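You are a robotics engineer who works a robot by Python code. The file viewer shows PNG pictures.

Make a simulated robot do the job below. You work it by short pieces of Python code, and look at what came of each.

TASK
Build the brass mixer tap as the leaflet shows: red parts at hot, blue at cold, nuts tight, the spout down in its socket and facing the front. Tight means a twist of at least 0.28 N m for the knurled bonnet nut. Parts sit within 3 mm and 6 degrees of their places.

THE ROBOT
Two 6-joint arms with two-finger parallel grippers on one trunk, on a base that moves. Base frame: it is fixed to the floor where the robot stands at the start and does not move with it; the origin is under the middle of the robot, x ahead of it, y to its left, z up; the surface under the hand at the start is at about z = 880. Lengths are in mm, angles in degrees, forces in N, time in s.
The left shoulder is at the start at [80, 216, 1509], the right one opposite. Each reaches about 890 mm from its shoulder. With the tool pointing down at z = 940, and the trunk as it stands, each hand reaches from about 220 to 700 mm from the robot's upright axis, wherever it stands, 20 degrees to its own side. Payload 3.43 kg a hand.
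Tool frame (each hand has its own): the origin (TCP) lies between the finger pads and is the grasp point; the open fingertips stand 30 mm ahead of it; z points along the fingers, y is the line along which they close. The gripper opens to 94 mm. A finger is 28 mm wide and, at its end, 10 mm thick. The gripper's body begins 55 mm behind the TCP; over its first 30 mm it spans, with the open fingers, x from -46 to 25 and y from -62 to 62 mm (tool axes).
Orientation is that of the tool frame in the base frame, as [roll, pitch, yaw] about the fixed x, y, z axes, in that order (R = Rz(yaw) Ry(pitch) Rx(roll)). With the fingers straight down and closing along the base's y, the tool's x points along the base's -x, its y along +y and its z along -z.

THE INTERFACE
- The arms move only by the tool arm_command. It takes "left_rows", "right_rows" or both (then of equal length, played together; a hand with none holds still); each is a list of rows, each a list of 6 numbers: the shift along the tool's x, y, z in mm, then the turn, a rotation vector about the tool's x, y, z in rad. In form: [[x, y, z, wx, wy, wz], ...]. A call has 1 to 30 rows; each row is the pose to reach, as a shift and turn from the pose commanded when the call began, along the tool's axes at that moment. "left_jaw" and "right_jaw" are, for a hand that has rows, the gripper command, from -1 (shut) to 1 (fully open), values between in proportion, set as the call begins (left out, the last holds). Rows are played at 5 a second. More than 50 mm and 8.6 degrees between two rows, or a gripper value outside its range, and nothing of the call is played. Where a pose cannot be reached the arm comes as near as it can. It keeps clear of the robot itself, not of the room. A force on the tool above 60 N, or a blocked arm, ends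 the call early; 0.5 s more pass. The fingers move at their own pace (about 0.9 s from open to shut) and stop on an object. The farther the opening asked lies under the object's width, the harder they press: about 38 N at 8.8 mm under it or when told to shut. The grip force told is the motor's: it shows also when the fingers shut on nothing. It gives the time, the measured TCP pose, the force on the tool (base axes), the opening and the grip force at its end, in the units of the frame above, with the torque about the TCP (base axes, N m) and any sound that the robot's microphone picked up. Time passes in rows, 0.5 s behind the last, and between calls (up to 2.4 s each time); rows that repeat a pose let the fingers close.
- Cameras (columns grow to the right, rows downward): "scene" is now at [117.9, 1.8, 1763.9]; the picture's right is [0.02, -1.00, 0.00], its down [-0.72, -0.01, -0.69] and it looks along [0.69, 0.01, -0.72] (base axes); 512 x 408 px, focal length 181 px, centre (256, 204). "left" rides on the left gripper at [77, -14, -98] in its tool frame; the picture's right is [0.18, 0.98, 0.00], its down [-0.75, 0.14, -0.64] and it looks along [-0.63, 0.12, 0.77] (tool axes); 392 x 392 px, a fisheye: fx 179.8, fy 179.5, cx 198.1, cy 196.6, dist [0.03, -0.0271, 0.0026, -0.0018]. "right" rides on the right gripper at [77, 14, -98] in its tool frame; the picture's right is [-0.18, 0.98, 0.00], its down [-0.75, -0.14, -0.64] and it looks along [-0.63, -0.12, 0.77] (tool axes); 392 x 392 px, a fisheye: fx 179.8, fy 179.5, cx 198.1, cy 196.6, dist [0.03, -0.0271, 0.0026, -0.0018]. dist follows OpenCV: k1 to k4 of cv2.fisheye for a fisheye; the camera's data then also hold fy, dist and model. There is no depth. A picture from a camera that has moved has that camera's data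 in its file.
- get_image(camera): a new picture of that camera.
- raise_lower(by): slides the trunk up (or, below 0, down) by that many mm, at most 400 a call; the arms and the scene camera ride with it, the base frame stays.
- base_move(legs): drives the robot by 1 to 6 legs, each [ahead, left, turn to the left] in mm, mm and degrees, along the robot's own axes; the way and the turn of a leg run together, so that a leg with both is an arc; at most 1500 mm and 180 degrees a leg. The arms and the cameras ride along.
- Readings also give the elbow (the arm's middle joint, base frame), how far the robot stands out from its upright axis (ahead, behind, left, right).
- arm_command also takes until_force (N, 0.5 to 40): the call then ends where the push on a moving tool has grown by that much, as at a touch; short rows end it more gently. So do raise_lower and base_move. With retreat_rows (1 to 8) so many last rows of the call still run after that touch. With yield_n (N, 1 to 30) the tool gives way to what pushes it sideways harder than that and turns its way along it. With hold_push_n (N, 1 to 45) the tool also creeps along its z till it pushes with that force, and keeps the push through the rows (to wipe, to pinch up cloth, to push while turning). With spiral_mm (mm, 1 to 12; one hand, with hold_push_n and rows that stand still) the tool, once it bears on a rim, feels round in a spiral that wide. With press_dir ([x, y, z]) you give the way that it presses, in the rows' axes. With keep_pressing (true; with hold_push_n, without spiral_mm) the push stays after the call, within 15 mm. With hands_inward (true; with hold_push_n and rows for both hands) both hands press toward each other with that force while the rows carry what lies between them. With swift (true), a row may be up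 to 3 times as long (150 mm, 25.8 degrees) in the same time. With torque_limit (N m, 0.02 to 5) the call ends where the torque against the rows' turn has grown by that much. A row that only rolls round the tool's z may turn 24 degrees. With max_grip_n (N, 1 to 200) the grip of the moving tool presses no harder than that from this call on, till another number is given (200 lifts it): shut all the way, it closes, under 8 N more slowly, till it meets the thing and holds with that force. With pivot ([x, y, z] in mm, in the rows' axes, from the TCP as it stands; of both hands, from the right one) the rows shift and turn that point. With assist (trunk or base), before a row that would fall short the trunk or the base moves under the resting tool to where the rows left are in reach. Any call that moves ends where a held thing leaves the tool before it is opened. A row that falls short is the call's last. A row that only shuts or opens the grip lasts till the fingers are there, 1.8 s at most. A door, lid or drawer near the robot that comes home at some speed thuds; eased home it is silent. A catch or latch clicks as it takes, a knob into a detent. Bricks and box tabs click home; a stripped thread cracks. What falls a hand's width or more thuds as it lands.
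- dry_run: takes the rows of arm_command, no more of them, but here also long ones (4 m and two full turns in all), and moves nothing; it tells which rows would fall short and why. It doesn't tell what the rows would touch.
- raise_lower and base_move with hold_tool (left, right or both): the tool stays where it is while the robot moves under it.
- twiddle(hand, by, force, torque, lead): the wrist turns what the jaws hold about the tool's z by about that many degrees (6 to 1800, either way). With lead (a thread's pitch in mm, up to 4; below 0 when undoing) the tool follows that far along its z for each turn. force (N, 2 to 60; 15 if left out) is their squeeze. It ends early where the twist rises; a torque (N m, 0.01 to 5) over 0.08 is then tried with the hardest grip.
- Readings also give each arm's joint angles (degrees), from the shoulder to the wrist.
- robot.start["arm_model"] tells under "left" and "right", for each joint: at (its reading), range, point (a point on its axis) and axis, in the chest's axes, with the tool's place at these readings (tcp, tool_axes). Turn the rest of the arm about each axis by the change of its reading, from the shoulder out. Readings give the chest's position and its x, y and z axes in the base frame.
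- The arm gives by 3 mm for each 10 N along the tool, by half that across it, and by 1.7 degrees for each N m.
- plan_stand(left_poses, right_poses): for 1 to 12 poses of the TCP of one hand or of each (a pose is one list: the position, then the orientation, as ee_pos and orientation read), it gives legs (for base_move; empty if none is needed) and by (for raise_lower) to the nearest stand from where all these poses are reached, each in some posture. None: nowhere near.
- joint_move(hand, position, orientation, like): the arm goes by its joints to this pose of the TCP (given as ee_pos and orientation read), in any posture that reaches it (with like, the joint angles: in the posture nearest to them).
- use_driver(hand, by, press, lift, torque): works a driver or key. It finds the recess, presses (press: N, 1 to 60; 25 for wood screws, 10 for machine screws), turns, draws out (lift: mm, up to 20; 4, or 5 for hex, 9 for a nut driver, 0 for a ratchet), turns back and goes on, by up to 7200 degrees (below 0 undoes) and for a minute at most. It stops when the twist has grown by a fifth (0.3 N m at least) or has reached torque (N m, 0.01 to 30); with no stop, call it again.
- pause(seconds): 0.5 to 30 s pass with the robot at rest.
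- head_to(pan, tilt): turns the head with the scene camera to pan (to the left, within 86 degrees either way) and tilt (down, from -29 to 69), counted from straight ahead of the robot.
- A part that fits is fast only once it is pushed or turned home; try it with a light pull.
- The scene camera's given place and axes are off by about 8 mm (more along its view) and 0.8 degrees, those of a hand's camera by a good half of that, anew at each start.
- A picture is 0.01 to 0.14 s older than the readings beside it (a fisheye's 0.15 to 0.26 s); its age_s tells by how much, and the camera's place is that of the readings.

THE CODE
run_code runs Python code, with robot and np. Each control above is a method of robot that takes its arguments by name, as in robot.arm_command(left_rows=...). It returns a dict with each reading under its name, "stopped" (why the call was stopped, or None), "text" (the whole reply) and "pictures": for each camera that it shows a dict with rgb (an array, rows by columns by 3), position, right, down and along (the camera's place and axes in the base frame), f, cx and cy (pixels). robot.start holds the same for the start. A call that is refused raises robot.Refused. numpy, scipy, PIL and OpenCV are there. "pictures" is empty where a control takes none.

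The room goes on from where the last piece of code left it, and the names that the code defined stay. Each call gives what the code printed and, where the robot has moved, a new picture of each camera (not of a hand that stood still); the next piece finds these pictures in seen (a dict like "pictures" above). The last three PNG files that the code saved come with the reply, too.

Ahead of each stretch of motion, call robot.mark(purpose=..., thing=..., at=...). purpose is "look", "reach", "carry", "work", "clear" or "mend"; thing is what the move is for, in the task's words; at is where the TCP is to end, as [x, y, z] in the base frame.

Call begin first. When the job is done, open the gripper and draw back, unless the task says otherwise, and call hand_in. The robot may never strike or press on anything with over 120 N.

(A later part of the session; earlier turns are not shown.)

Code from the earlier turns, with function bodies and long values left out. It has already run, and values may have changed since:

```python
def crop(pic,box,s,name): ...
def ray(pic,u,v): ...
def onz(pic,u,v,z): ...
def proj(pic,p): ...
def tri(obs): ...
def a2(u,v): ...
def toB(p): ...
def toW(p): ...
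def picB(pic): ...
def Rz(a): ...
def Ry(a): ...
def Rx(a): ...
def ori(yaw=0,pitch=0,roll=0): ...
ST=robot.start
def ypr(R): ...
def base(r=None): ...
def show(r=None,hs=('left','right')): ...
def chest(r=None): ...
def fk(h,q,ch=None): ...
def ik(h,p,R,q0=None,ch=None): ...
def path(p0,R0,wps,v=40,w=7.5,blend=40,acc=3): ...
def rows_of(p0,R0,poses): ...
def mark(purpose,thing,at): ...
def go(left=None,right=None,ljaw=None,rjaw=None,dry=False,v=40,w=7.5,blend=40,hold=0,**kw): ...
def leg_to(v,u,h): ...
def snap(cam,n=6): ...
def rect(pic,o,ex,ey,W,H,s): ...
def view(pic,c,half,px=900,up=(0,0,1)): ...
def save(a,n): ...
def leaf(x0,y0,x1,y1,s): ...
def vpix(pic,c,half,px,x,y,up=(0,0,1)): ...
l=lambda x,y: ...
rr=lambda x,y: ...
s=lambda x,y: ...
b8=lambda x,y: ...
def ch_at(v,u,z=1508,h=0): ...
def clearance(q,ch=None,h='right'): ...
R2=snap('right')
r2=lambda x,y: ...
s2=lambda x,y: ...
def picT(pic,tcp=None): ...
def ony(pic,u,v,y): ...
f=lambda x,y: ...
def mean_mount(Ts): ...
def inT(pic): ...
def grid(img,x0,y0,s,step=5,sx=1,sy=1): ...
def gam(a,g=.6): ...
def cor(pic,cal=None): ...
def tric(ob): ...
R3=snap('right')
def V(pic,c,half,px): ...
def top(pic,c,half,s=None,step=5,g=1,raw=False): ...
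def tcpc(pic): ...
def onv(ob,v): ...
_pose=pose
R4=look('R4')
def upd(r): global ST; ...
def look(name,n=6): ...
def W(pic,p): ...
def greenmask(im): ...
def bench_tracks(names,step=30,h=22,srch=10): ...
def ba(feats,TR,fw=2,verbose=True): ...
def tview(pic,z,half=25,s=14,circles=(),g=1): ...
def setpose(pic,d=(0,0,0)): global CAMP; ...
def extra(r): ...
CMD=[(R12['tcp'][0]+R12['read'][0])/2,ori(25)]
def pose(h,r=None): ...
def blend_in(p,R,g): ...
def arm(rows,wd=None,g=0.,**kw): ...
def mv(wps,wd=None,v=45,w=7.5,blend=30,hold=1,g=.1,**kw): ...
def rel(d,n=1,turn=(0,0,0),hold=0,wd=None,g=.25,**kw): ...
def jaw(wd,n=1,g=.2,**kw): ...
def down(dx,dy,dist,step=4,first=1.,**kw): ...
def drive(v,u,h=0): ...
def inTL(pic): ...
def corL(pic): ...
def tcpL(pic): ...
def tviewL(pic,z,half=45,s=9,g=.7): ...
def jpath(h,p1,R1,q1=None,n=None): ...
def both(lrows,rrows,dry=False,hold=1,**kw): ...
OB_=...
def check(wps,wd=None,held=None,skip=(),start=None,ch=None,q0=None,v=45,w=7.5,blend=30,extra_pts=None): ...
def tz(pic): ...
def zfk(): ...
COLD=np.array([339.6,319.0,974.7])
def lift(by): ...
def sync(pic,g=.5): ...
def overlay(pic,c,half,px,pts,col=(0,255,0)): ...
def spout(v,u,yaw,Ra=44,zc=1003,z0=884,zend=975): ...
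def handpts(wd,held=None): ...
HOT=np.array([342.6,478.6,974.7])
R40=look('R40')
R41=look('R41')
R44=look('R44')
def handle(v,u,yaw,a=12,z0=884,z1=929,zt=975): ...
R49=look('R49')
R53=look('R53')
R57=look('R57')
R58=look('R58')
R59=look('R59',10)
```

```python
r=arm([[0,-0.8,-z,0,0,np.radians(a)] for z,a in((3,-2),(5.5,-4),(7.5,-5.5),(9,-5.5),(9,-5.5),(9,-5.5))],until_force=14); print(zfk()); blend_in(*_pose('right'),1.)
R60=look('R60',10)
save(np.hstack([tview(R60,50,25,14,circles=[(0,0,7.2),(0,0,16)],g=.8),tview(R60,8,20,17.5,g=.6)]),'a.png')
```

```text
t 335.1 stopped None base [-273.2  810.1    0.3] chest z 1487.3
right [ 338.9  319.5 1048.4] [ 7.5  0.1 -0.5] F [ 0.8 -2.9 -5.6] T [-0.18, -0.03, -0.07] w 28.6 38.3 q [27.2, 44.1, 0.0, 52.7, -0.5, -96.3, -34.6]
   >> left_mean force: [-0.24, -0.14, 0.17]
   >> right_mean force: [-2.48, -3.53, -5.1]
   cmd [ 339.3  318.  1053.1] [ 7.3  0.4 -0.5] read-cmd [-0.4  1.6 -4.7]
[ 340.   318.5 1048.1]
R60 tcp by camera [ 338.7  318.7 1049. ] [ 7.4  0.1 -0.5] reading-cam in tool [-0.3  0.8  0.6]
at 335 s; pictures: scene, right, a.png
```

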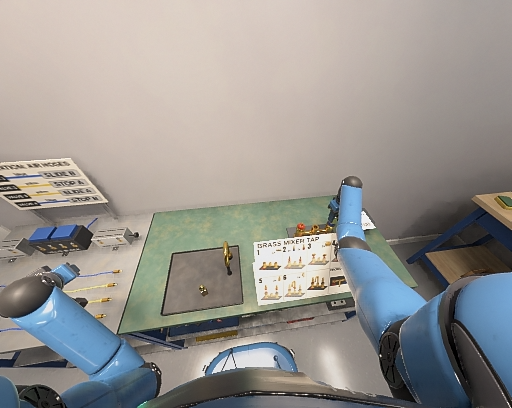

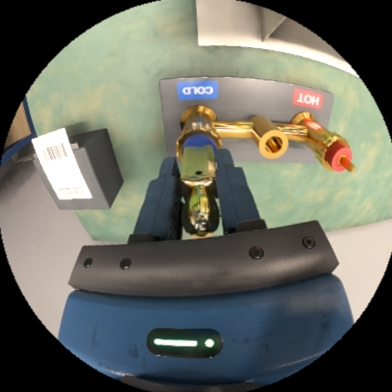

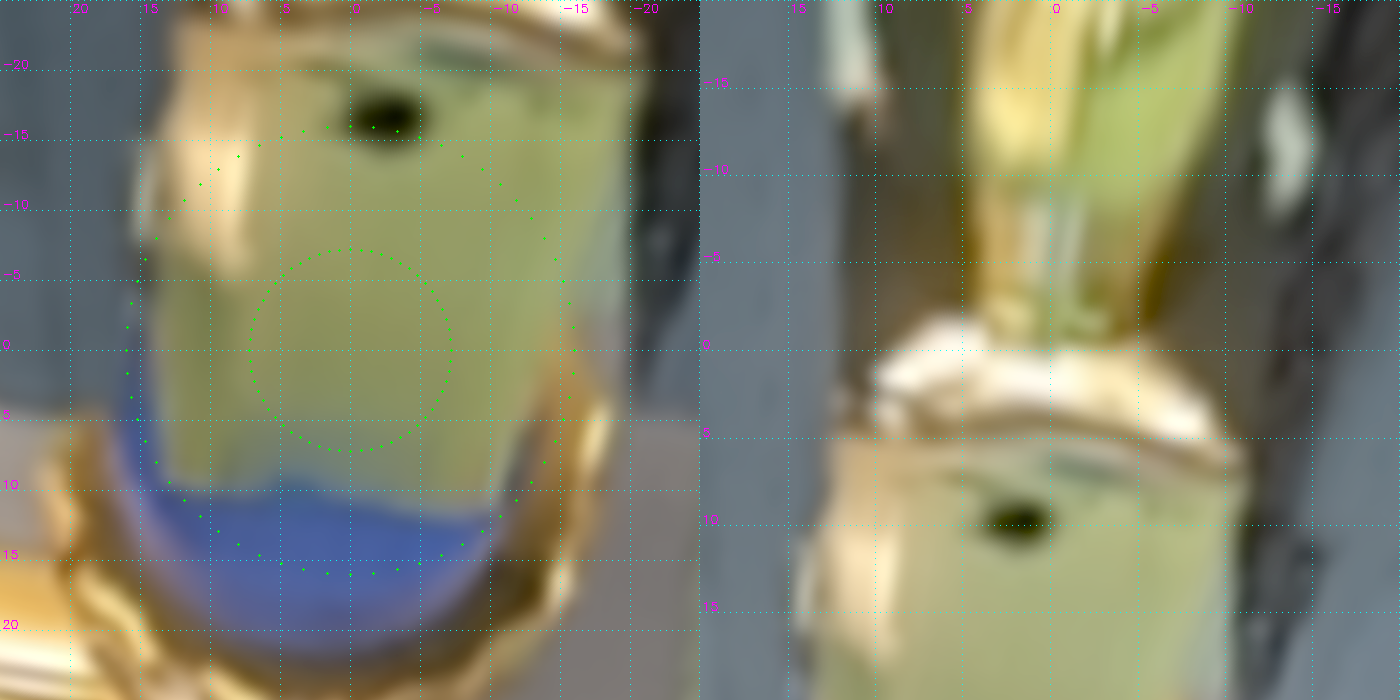

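```python
r=arm([[0.3,-0.3,z,0,0,np.radians(a)] for z,a in((3,1),(6,1.8),(9,1.8),(12,1.8),(15,1.8))],until_force=12); print(zfk()); blend_in(*_pose('right'),1.)
mark('clear','first handle',[339,319,1125])
jaw(50,g=.6)
R61=look('R61',10)
save(np.hstack([tview(R61,tz(R61)-994.5,25,14,circles=[(0,0,7.2),(0,0,16)],g=.8),top(R61,[339.5,319,1036.5],20,17.5,g=.7)]),'a.png')
```

```text
t 336.8 stopped stopped in row 5 (right hand): the force on the tool changed by as much as was asked; the commanded pose now lies on the row's line, as far along as the tool got base [-273.2  810.1    0.3] chest z 1488.6
right [ 339.5  318.9 1045.8] [ 5.6  0.1 -0.3] F [-1.6 -3.   0.3] T [-0.04, -0.03, -0.02] w 28.6 38.4 q [27.3, 44.4, 0.0, 51.3, -0.2, -95.4, -32.9]
   >> stopped in row 5 (right hand): the force on the tool changed by as much as was asked; the commanded pose now lies on the row's line, as far along as the tool got
   cmd [ 339.5  318.9 1045.8] [ 5.6  0.1 -0.3] read-cmd [0. 0. 0.]
[ 339.4  319.5 1045.6]
t 337.8 stopped None base [-273.3  810.2    0.3] chest z 1488.7
right [ 338.8  320.3 1044. ] [ 5.7  0.2 -0.4] F [-1.6  0.4  0.6] T [0.03, -0.01, 0.02] w 50.2 0.0 q [27.2, 44.2, 0.0, 51.5, -0.2, -95.4, -32.8]
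   >> left_mean force: [-0.03, -0.02, -0.1]
   >> right_mean force: [-0.76, -0.23, 0.47]
   cmd [ 339.1  319.7 1044.7] [ 5.7  0.2 -0.4] read-cmd [-0.3  0.6 -0.7]
R61 tcp by camera [ 338.9  320.7 1045.6] [ 5.7  0.2 -0.3] reading-cam in tool [ 0.1 -0.3  1.6]
at 338 s; pictures: scene, right, a.png
```

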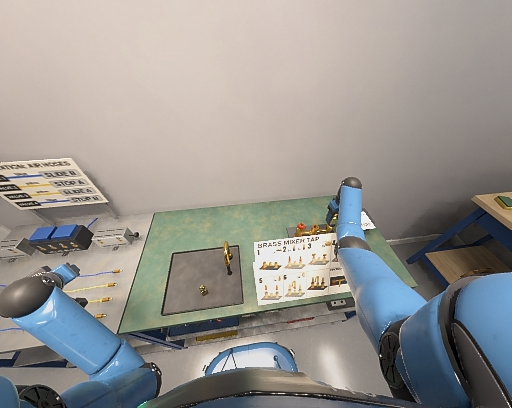

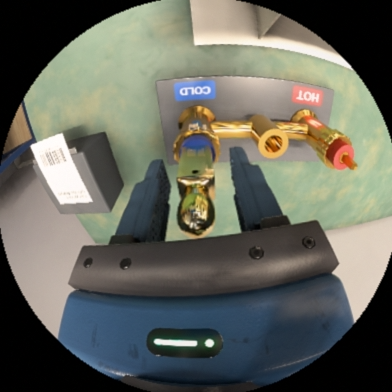

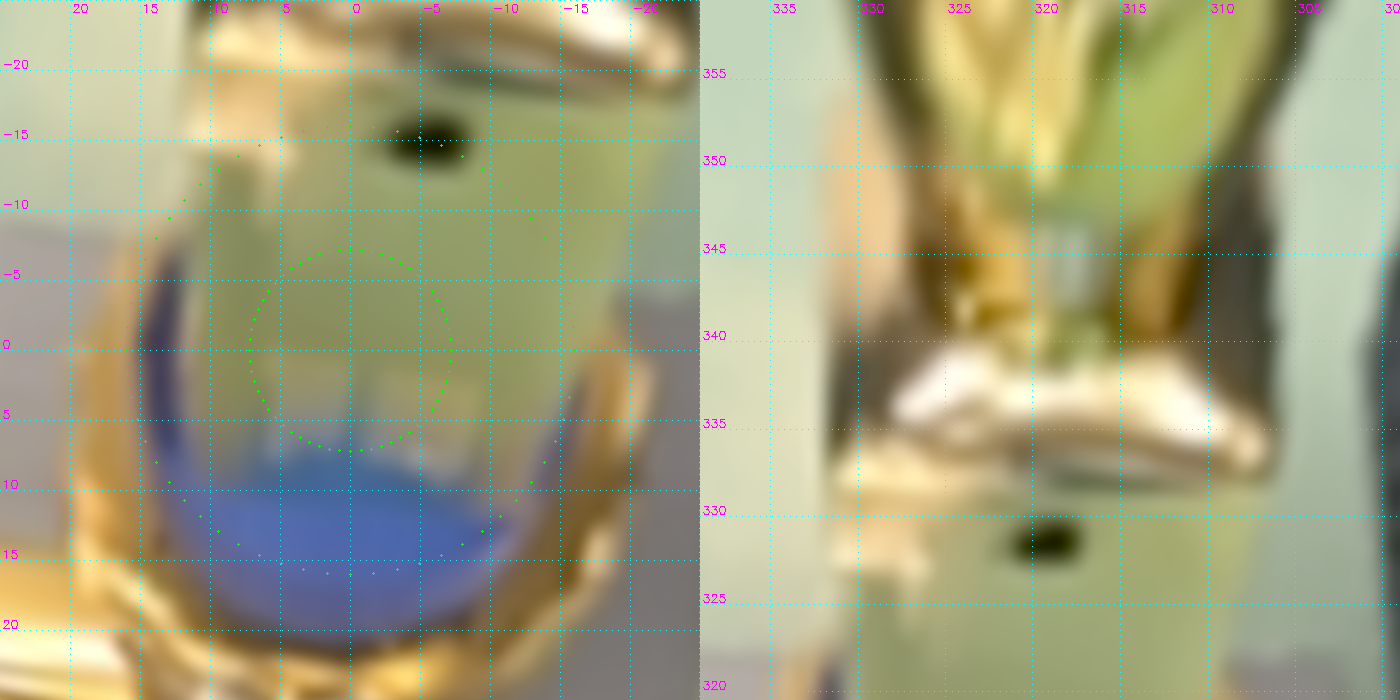

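```python
OB_['coldhandle']=[339.5,319,17,1082]; sync(R61,.5)
mark('reach','second handle',[119.5,969.5,935])
wp=[([339.5,320,1140],ori(4,2)),([365,600,1110],ori(10,4)),([350,810,1112],ori(18,6))]
check(wp,blend=22); go(right=wp,dry=True,v=45,blend=22)
assert check(wp,skip=('coldhandle',),blend=22)
assert check([([350,975,1112],ori(18,6))],start=(np.array([350,810,1112.]),ori(18,6)),ch=ch_at(-273,890,1488))
mv(wp,blend=22,hold=0)
drive(-275,968,0)
wp=[([140,970,1050],ori(21,10)),([119.5,969.5,1012],ori(21,2))]
go(right=wp,dry=True,v=45,blend=30)
assert check(wp,wd=44)
mv(wp,wd=44,hold=2,g=.4)
R62=look('R62')
save(np.hstack([top(R62,[119.5,969.5,884],35,10,g=.7),overlay(R62,[119.5,969.5,925],55,700,handle(119.5,969.5,21,11.7,zt=969))]),'a.png')
```

```text
rows 16 forearm clearance 47.1 ik err 0.0 wrist -113.0 elbow 54.0 roll -33.0 4.0 {'cold': 32, 'coldstem': 18, 'coldring': 24, 'coldhandle': 7, 'easel': 28}
16 every row is in reach
rows 16 forearm clearance 47.1 ik err 0.0 wrist -113.0 elbow 54.0 roll -33.0 4.0 {'cold': 32, 'coldstem': 18, 'coldring': 24, 'easel': 28}
rows 6 forearm clearance 51.9 ik err 0.0 wrist -109.0 elbow 61.0 roll -3.0 11.0 {'sp0': 45, 'easel': 37}
t 341.5 stopped None base [-273.2  810.1    0.3] chest z 1488.8
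right [ 347.3  812.7 1112.4] [18.1  5.7  0.4] F [-0.6 -0.5 -1.1] T [0.01, -0.02, 0.01] w 50.2 0.0 q [-21.7, 38.9, 0.0, 73.7, 0.0, -106.7, 3.7]
   cmd [ 349.7  810.3 1112. ] [18.  6.  0.] read-cmd [-2.5  2.4  0.4]
   read-cmd [-2.9  1.5  2.2]
t 343.6 stopped None base [-277.3  969.2    0. ] chest z 1487.3
right [ 347.3  966.4 1112.8] [17.9  5.9  0.3] F [0.  0.  0.8] T [-0.02, 0.01, 0.0] w 50.2 0.1 q [-21.7, 38.8, 0.0, 73.8, 0.0, -106.7, 3.7]
9 every row is in reach
rows 9 forearm clearance 114.1 ik err 0.0 wrist -111.0 elbow 77.0 roll 4.0 14.0 {'hL': 13}
t 346.6 stopped None base [-277.4  968.8    0. ] chest z 1488.9
right [ 118.8  970.3 1013.7] [21.1  2.   0.5] F [ 0.5  0.4 -0.4] T [0.01, 0.01, -0.05] w 44.0 0.1 q [-35.3, 5.1, 0.0, 107.5, -0.1, -110.5, 14.0]
   >> left_mean force: [0.12, -0.24, 0.1]
   >> right_mean force: [-0.09, -0.02, -0.18]
   cmd [ 119.2  969.8 1012.7] [21.   2.   0.2] read-cmd [-0.4  0.5  1. ]
R62 tcp by camera [ 116.5  970.7 1013.5] [21.1  1.9  0.4] reading-cam in tool [-1.9 -1.2 -0.2]
at 347 s; pictures: scene, right, left, a.png
```

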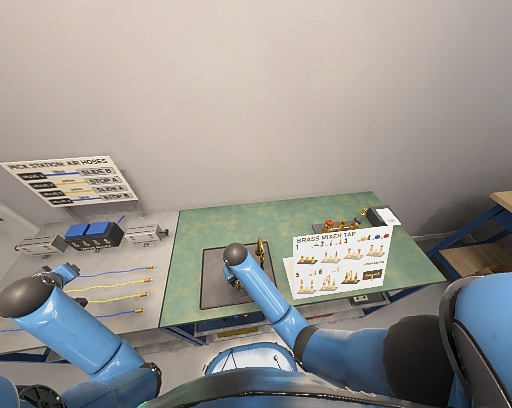

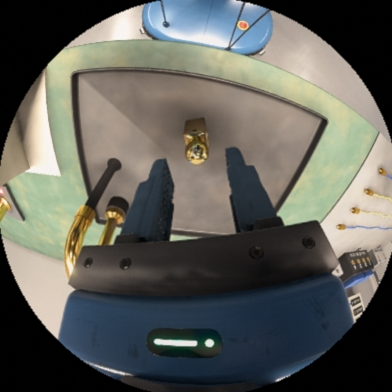

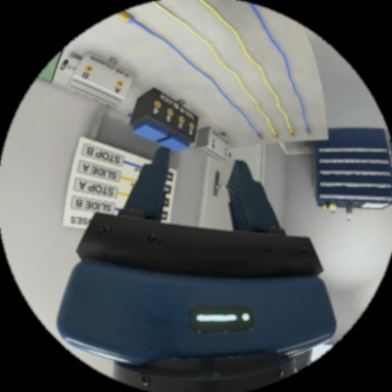

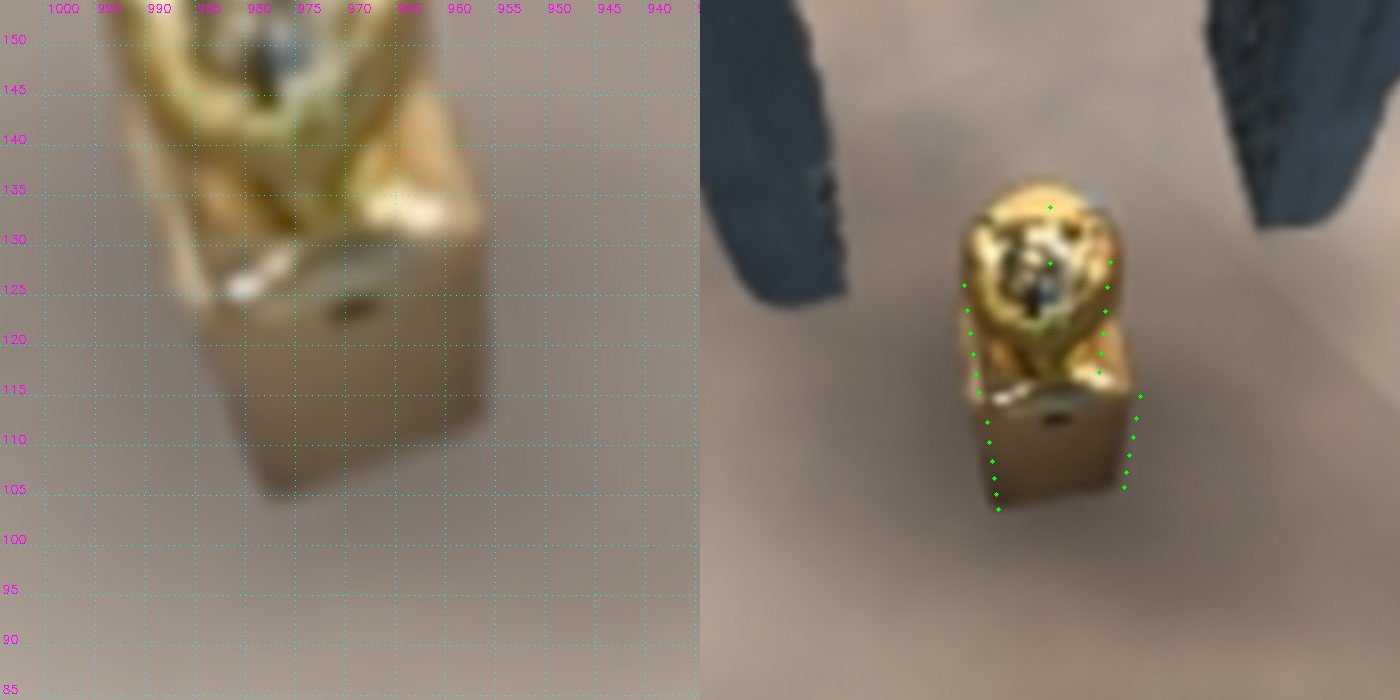

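```python
sync(R62,.3)
mv([([120.8,970.6,935],ori(21))],wd=38,v=30,hold=2,g=.2)
R63=look('R63')
save(tview(R63,tz(R63)-884,25,14,g=.6),'a.png')
```

```text
t 348.0 stopped None base [-277.4  968.8    0. ] chest z 1488.9
right [119.  972.2 933.6] [21.1 -0.   0.1] F [0.2 0.2 0.1] T [-0.01, 0.01, 0.0] w 37.8 0.0 q [-35.2, 4.5, 0.0, 93.9, 0.1, -98.2, 13.9]
   >> left_mean force: [0.15, -0.22, -0.17]
   >> right_mean force: [0.39, 0.1, -0.1]
   cmd [120.4 970.9 934.7] [21. -0.  0.] read-cmd [-1.4  1.3 -1.1]
R63 tcp by camera [118.5 970.2 933.8] [21.1  0.1  0.1] reading-cam in tool [-1.2  1.7  0.2]
at 348 s; pictures: scene, right, a.png
```

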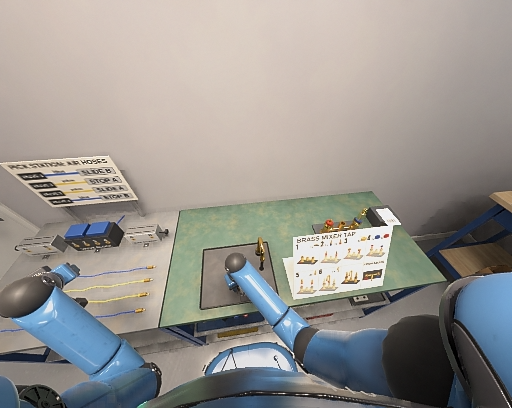

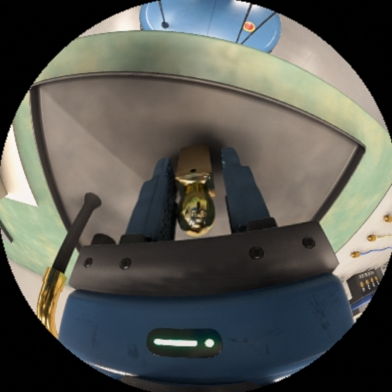

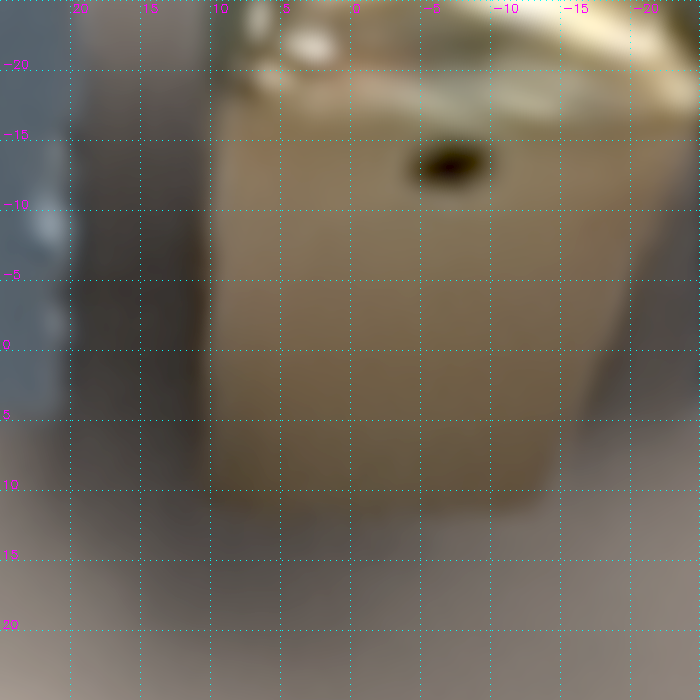

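```python
sync(R63,.5)
rel([0,-1.3,0],wd=0,hold=3)
assert 26<ST['right_grip_width']<31
del OB_['hL']
mark('carry','second handle to the hot stem',[342.5,478.6,1045])
wp=[([125,971,1000],ori(20,2)),([352,935,1098],ori(8,3)),([355,700,1100],ori(2,3)),([HOT[0],HOT[1]+25,1092],ori(1)),([HOT[0]-.5,HOT[1]-.3,1071],ori(1))]
check(wp,held=(17,52),blend=40); go(right=wp,dry=True,v=45,blend=40)
assert check(wp,held=(17,52),skip=('hotstem',),blend=40)
mv(wp,blend=40,hold=3)
R64=look('R64')
save(np.hstack([tview(R64,tz(R64)-994,25,14,circles=[(0,0,7.2),(0,0,16)]),tview(R64,50,25,14,g=.9)]),'a.png')
```

```text
t 348.9 stopped None base [-277.4  968.8    0. ] chest z 1488.9
right [120.1 971.3 934.6] [21.1 -0.   0.1] F [-0.8 -0.6  0.4] T [0.02, 0.02, 0.0] w 28.5 38.2 q [-35.1, 4.4, 0.0, 94.1, 0.1, -98.4, 13.8]
   >> left_mean force: [-0.11, -0.27, -0.13]
   >> right_mean force: [-0.02, -0.81, 0.01]
   cmd [120.1 970.2 934.3] [21. -0.  0.] read-cmd [-0.   1.1  0.3]
rows 20 forearm clearance 43.7 ik err 0.0 wrist -111.0 elbow 54.0 roll -28.0 14.0 {'hot': 34, 'hotstem': 4, 'sp0': 45, 'sp5': 44, 'sp6': 42, 'sp7': 41, 'sp8': 40, 'hotring': 25, 'easel': 34}
20 every row is in reach
rows 20 forearm clearance 43.7 ik err 0.0 wrist -111.0 elbow 54.0 roll -28.0 14.0 {'hot': 34, 'sp0': 45, 'sp5': 44, 'sp6': 42, 'sp7': 41, 'sp8': 40, 'hotring': 25, 'easel': 34}
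t 353.6 stopped None base [-277.4  968.8    0. ] chest z 1487.9
right [ 341.6  477.  1070.2] [ 1.  -0.3  0.1] F [ 1.1 -0.1 -1.5] T [-0.0, 0.03, -0.01] w 28.5 38.1 q [26.6, 45.7, 0.0, 53.3, 0.0, -99.3, -27.6]
   >> left_mean force: [0.0, 0.21, -0.06]
   >> right_mean force: [0.06, 0.17, -2.7]
   cmd [ 342.1  478.1 1071. ] [ 1. -0.  0.] read-cmd [-0.5 -1.1 -0.8]
R64 tcp by camera [ 342.2  477.2 1071.3] [ 0.8 -0.3  0.1] reading-cam in tool [ 0.7 -0.2  1.1]
at 354 s; pictures: scene, right, a.png
```

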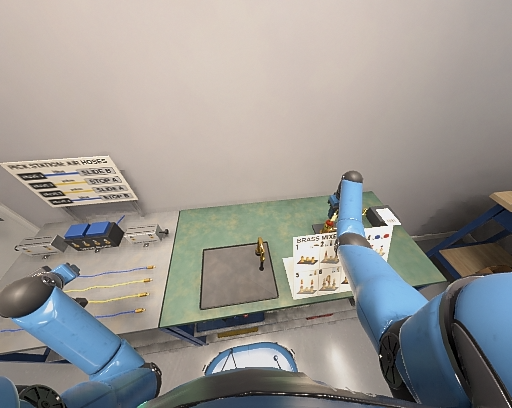

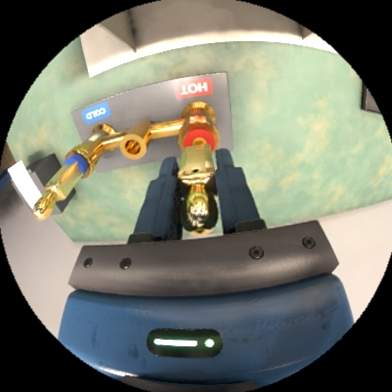

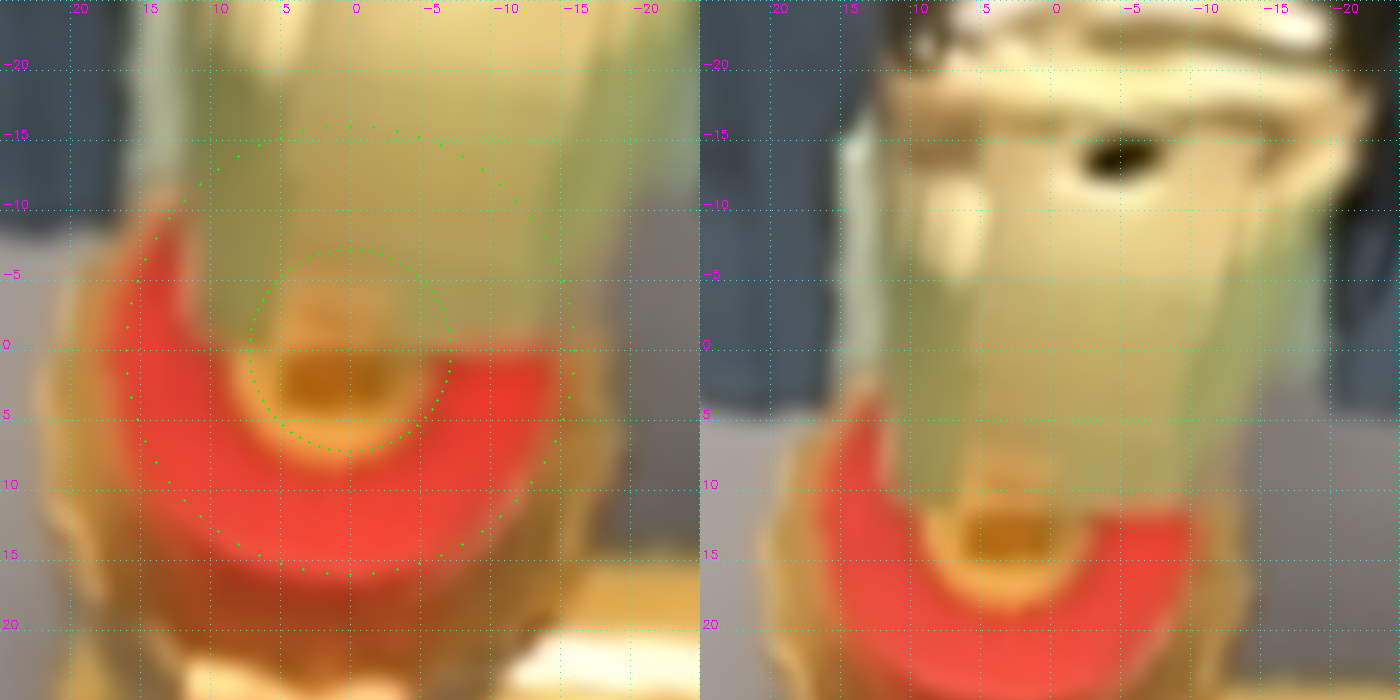

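```python
down(0.9,0.5,34,step=4,until_force=7); print(zfk())
if _pose('right')[0][2]<1047.5:
    mark('work','press the hot handle home',[342,478.6,1044])
    down(0,0,14,step=3,first=2,until_force=15); print(zfk())
R65=look('R65')
save(np.hstack([tview(R65,tz(R65)-994.5,25,14,circles=[(0,0,7.2),(0,0,16)],g=.9),top(R65,[342,478.6,1036.5],20,17.5,g=.8)]),'a.png')
# fit the spout's centre line to the earlier pictures
sp=spout(278,858,0,Ra=43,zc=1008)
ims=[overlay(p,[235,860,975],115,600,sp) for p in(R2,R3,R4,R62,R40,R44)]
save(np.vstack([np.hstack(ims[:3]),np.hstack(ims[3:])]),'b.png')
```

```text
t 355.0 stopped stopped in row 4 (right hand): the force on the tool changed by as much as was asked; the commanded pose now lies on the row's line, as far along as the tool got base [-277.2  968.8    0. ] chest z 1488.4
right [ 343.6  479.1 1065.9] [ 1.  -0.3  0.2] F [ 0.4  1.3 -0.5] T [0.05, -0.02, 0.0] w 28.5 38.1 q [26.6, 45.6, 0.0, 52.9, 0.1, -98.8, -27.6]
   >> stopped in row 4 (right hand): the force on the tool changed by as much as was asked; the commanded pose now lies on the row's line, as far along as the tool got
   cmd [ 343.6  479.1 1065.9] [ 1.  -0.3  0.2] read-cmd [0. 0. 0.]
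[ 343.5  478.8 1066.6]
R65 tcp by camera [ 342.1  478.3 1066.9] [ 0.8 -0.3  0.3] reading-cam in tool [-1.5  0.7  1. ]
at 355 s; pictures: scene, right, a.png, b.png
```

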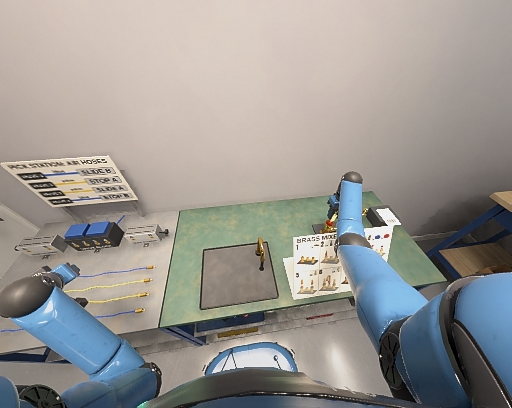

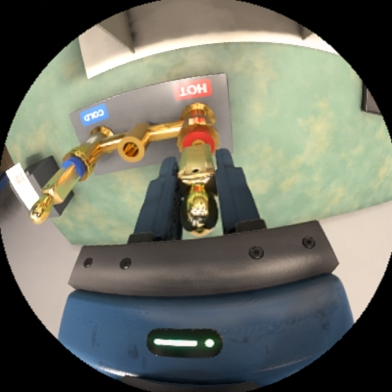

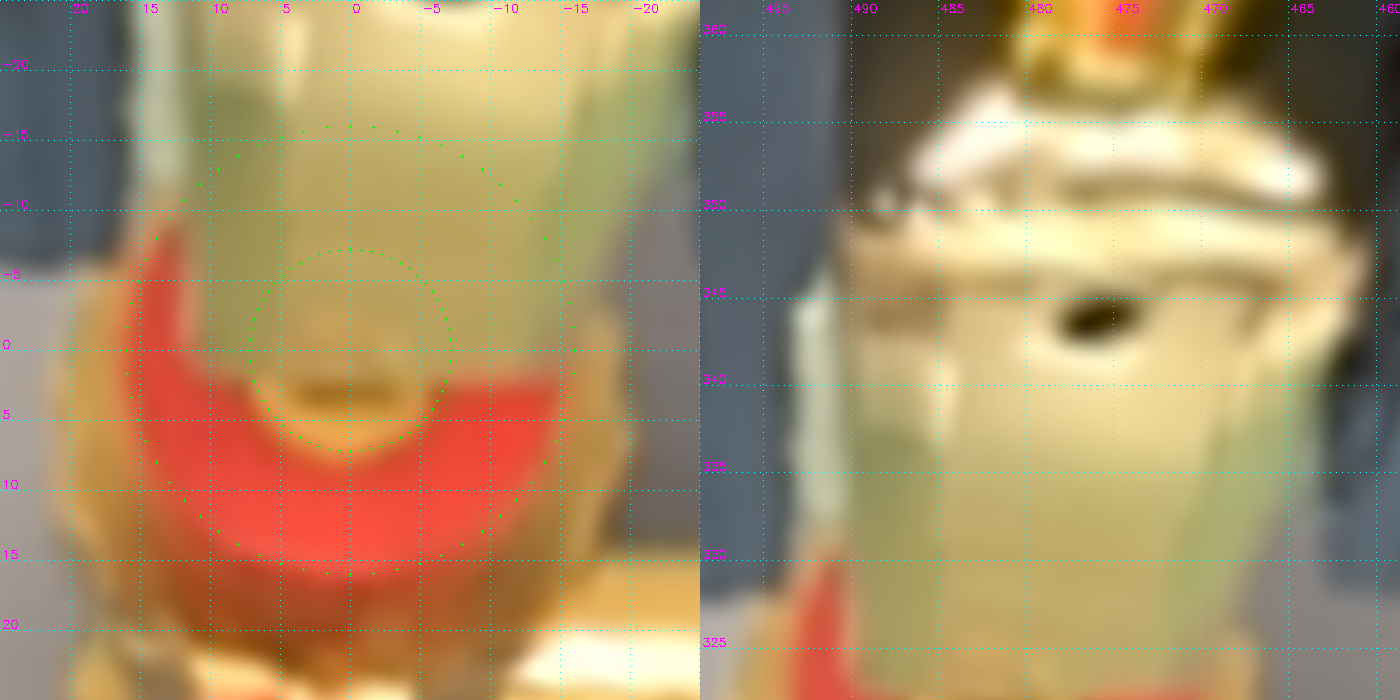

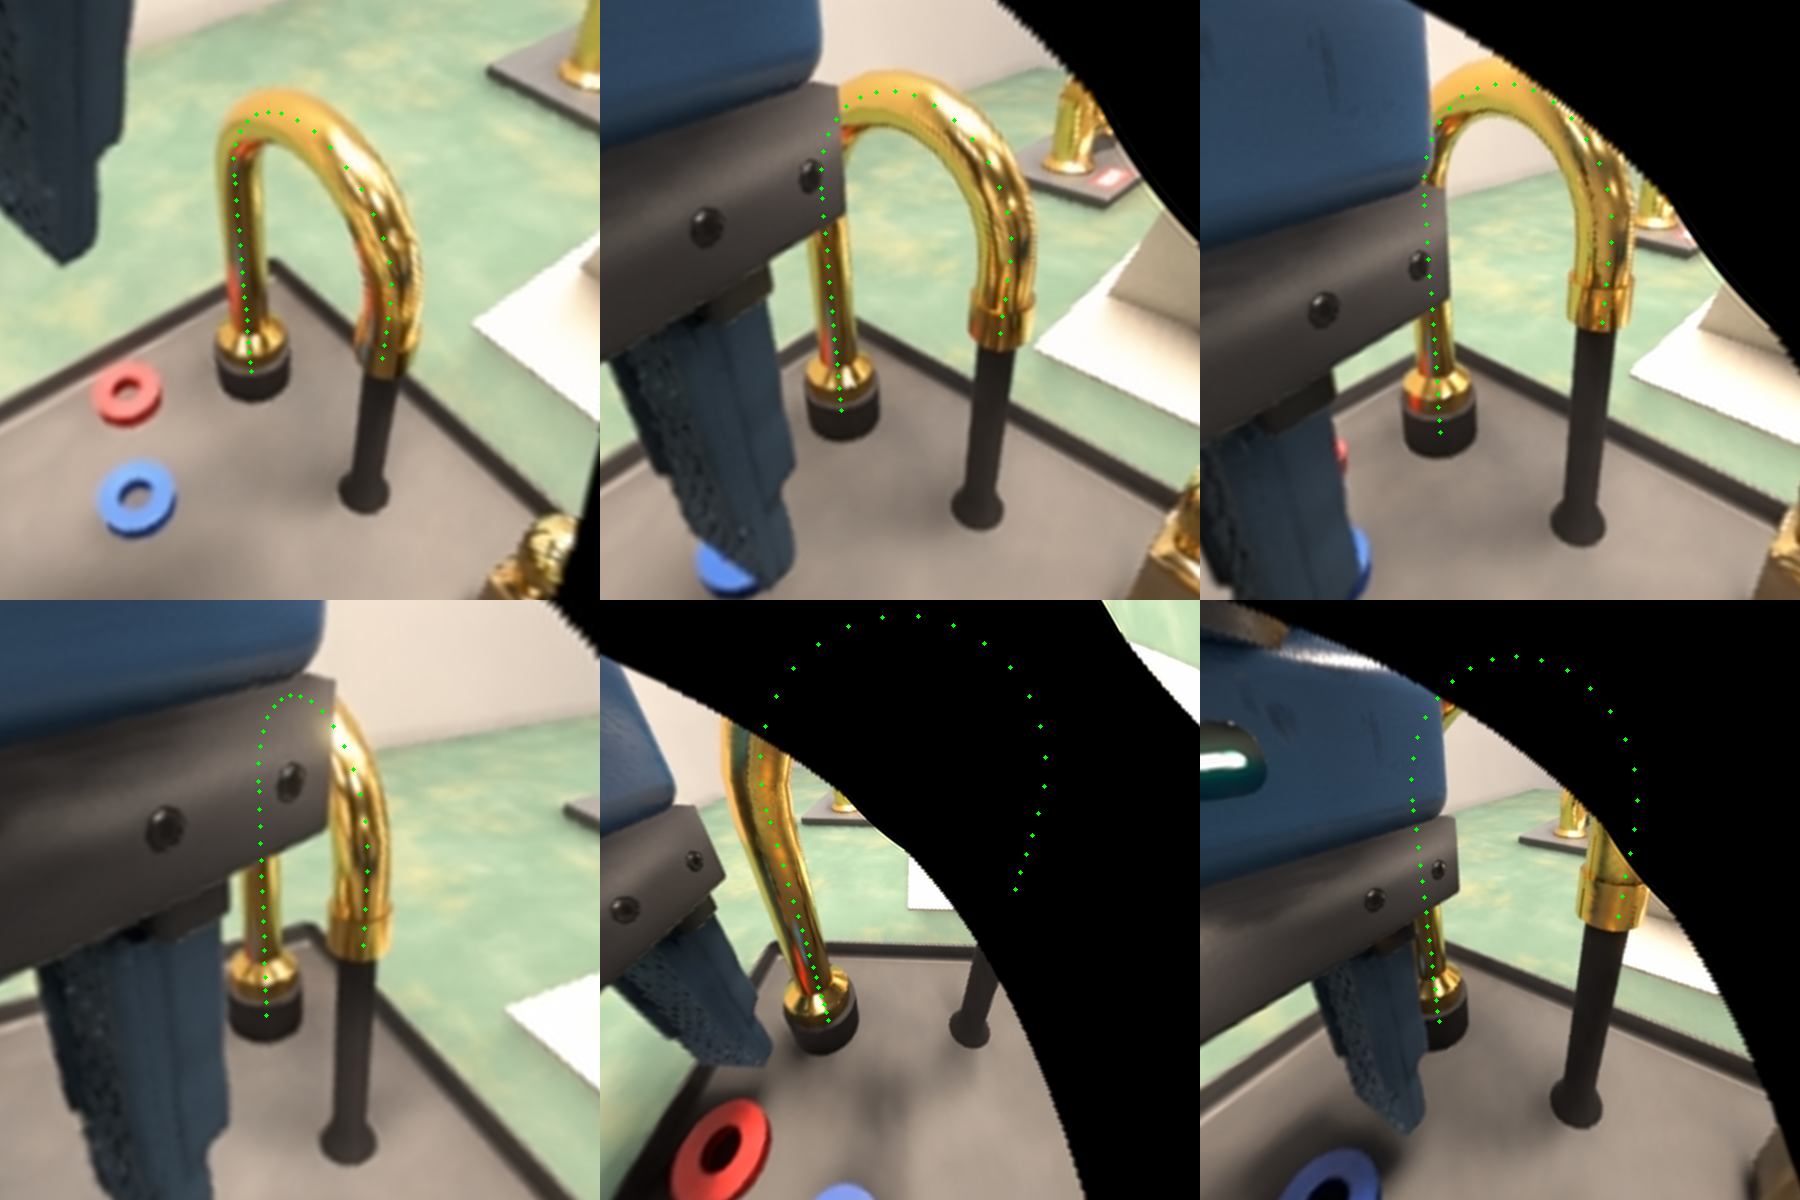

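```python
mark('work','seat the hot handle',[342,478.6,1045])
r=arm([[0,0,0,0,0,0]]*10,hold_push_n=10,spiral_mm=2); print(zfk())
R66=look('R66')
save(np.hstack([tview(R66,tz(R66)-994.5,25,14,circles=[(0,0,7.2),(0,0,16)],g=.9),top(R66,[342,478.6,tz(R66)-8.5],20,17.5,g=.8)]),'a.png')
```

```text
t 373.8 stopped None base [-277.5  968.9   -0.1] chest z 1488.3
right [ 341.7  480.6 1045.9] [ 1.3 -0.2 -0.1] F [-8.1 -0.   5.5] T [0.03, 0.19, -0.1] w 28.5 37.9 q [26.3, 45.9, 0.0, 48.4, -0.2, -94.6, -27.8]
   >> left_mean force: [0.01, 0.01, -0.06]
   >> right_mean force: [0.46, 2.99, 4.91]
   >> the right tool went since the first touch: [0.8, 0.4, 0.0]
   cmd [ 341.7  480.6 1045.9] [ 1.3 -0.2 -0.1] read-cmd [0. 0. 0.]
[ 342.9  479.9 1046.3]
R66 tcp by camera [ 341.4  479.6 1045.6] [ 1.2 -0.2 -0.1] reading-cam in tool [-0.3  0.9 -0.3]
at 374 s; pictures: scene, right, a.png
```

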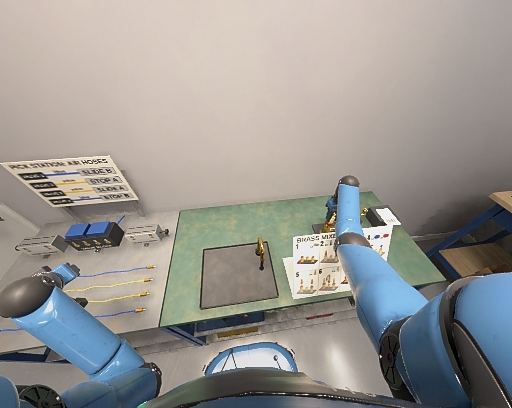

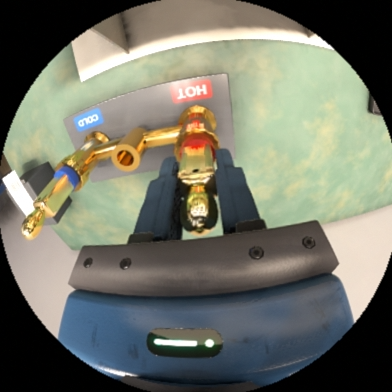

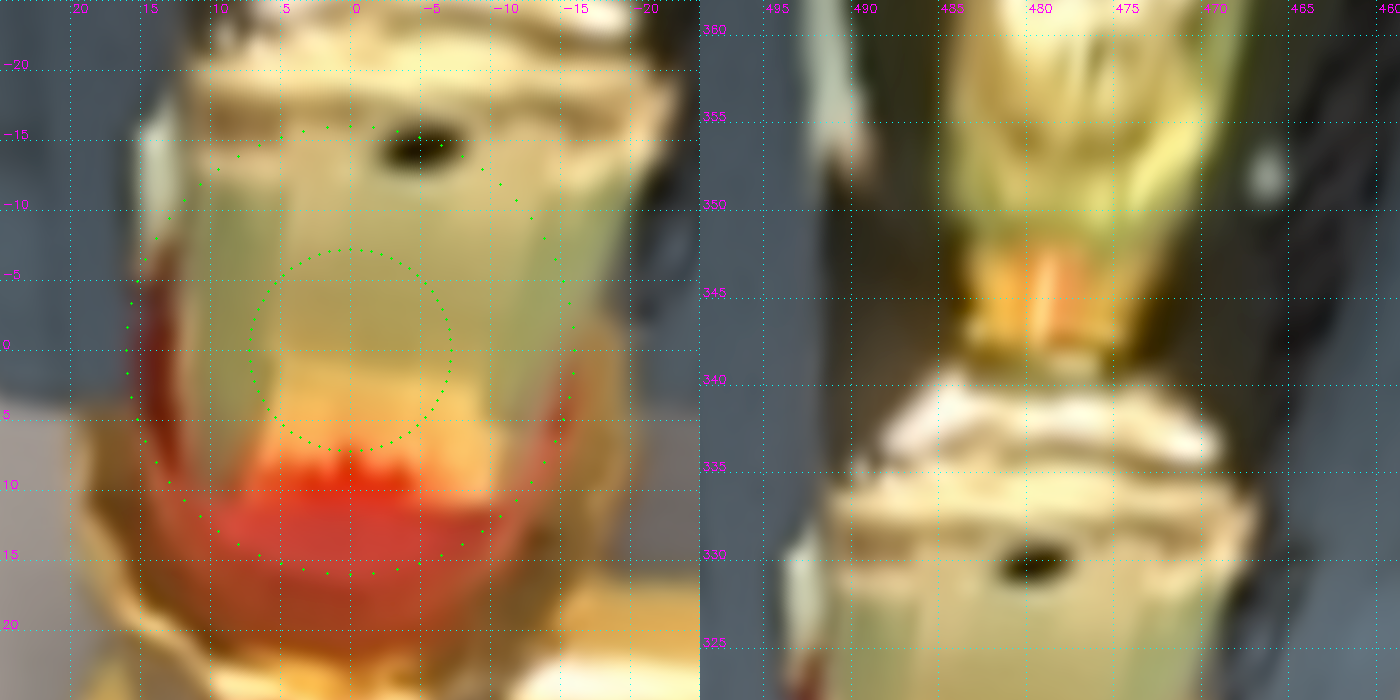

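```python
r=arm([[1.2,0,z,0,0,0] for z in(1,4,7,10)],until_force=14); print(zfk()); blend_in(*_pose('right'),1.)
if not r['stopped']: arm([[0,0,-6,0,0,0],[0,0,-11,0,0,0]]); blend_in(*_pose('right'),1.)
mark('clear','second handle',[342,479,1140])
jaw(50,g=.7)
R67=look('R67',10); sync(R67,.5)
save(np.hstack([tview(R67,tz(R67)-994.5,25,14,circles=[(0,0,7.2),(0,0,16)],g=.9),top(R67,[342,478.6,1036.5],20,17.5,g=.8)]),'a.png')
save(view(cor(R67),[340,340,1000],95,800),'b.png')
save(np.hstack([view(cor(R40),[278,858,905],35,700),view(cor(R41),[278,858,905],35,700)]),'c.png')
```

```text
t 375.4 stopped stopped in row 4 (right hand): the force on the tool changed by as much as was asked; the commanded pose now lies on the row's line, as far along as the tool got base [-277.3  968.9    0. ] chest z 1488.1
right [ 341.9  480.2 1045.9] [ 0.8 -0.5  0.1] F [-6.3  1.   3.3] T [0.08, 0.13, -0.03] w 28.5 38.6 q [26.4, 46.3, 0.0, 47.8, -0.2, -94.6, -27.3]
   >> stopped in row 4 (right hand): the force on the tool changed by as much as was asked; the commanded pose now lies on the row's line, as far along as the tool got
   cmd [ 341.9  480.2 1045.9] [ 0.8 -0.5  0.1] read-cmd [0. 0. 0.]
[ 343.4  478.8 1047. ]
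t 376.9 stopped None base [-277.3  968.8    0. ] chest z 1488.2
right [ 345.1  479.7 1044.8] [ 0.7 -0.6  0.2] F [ 0.5 -0.9 -0.4] T [-0.02, 0.02, -0.01] w 49.5 0.0 q [26.4, 46.3, 0.0, 47.7, -0.2, -94.6, -27.2]
   >> left_mean force: [0.14, -0.03, -0.2]
   >> right_mean force: [-0.54, 1.17, 0.28]
   cmd [ 344.2  479.9 1045.1] [ 0.7 -0.6  0.2] read-cmd [ 1.  -0.1 -0.3]
R67 tcp by camera [ 343.2  478.7 1046.3] [ 0.6 -0.5  0.2] reading-cam in tool [-1.9  1.   1.5]
at 377 s; pictures: scene, right, a.png, b.png, c.png
```

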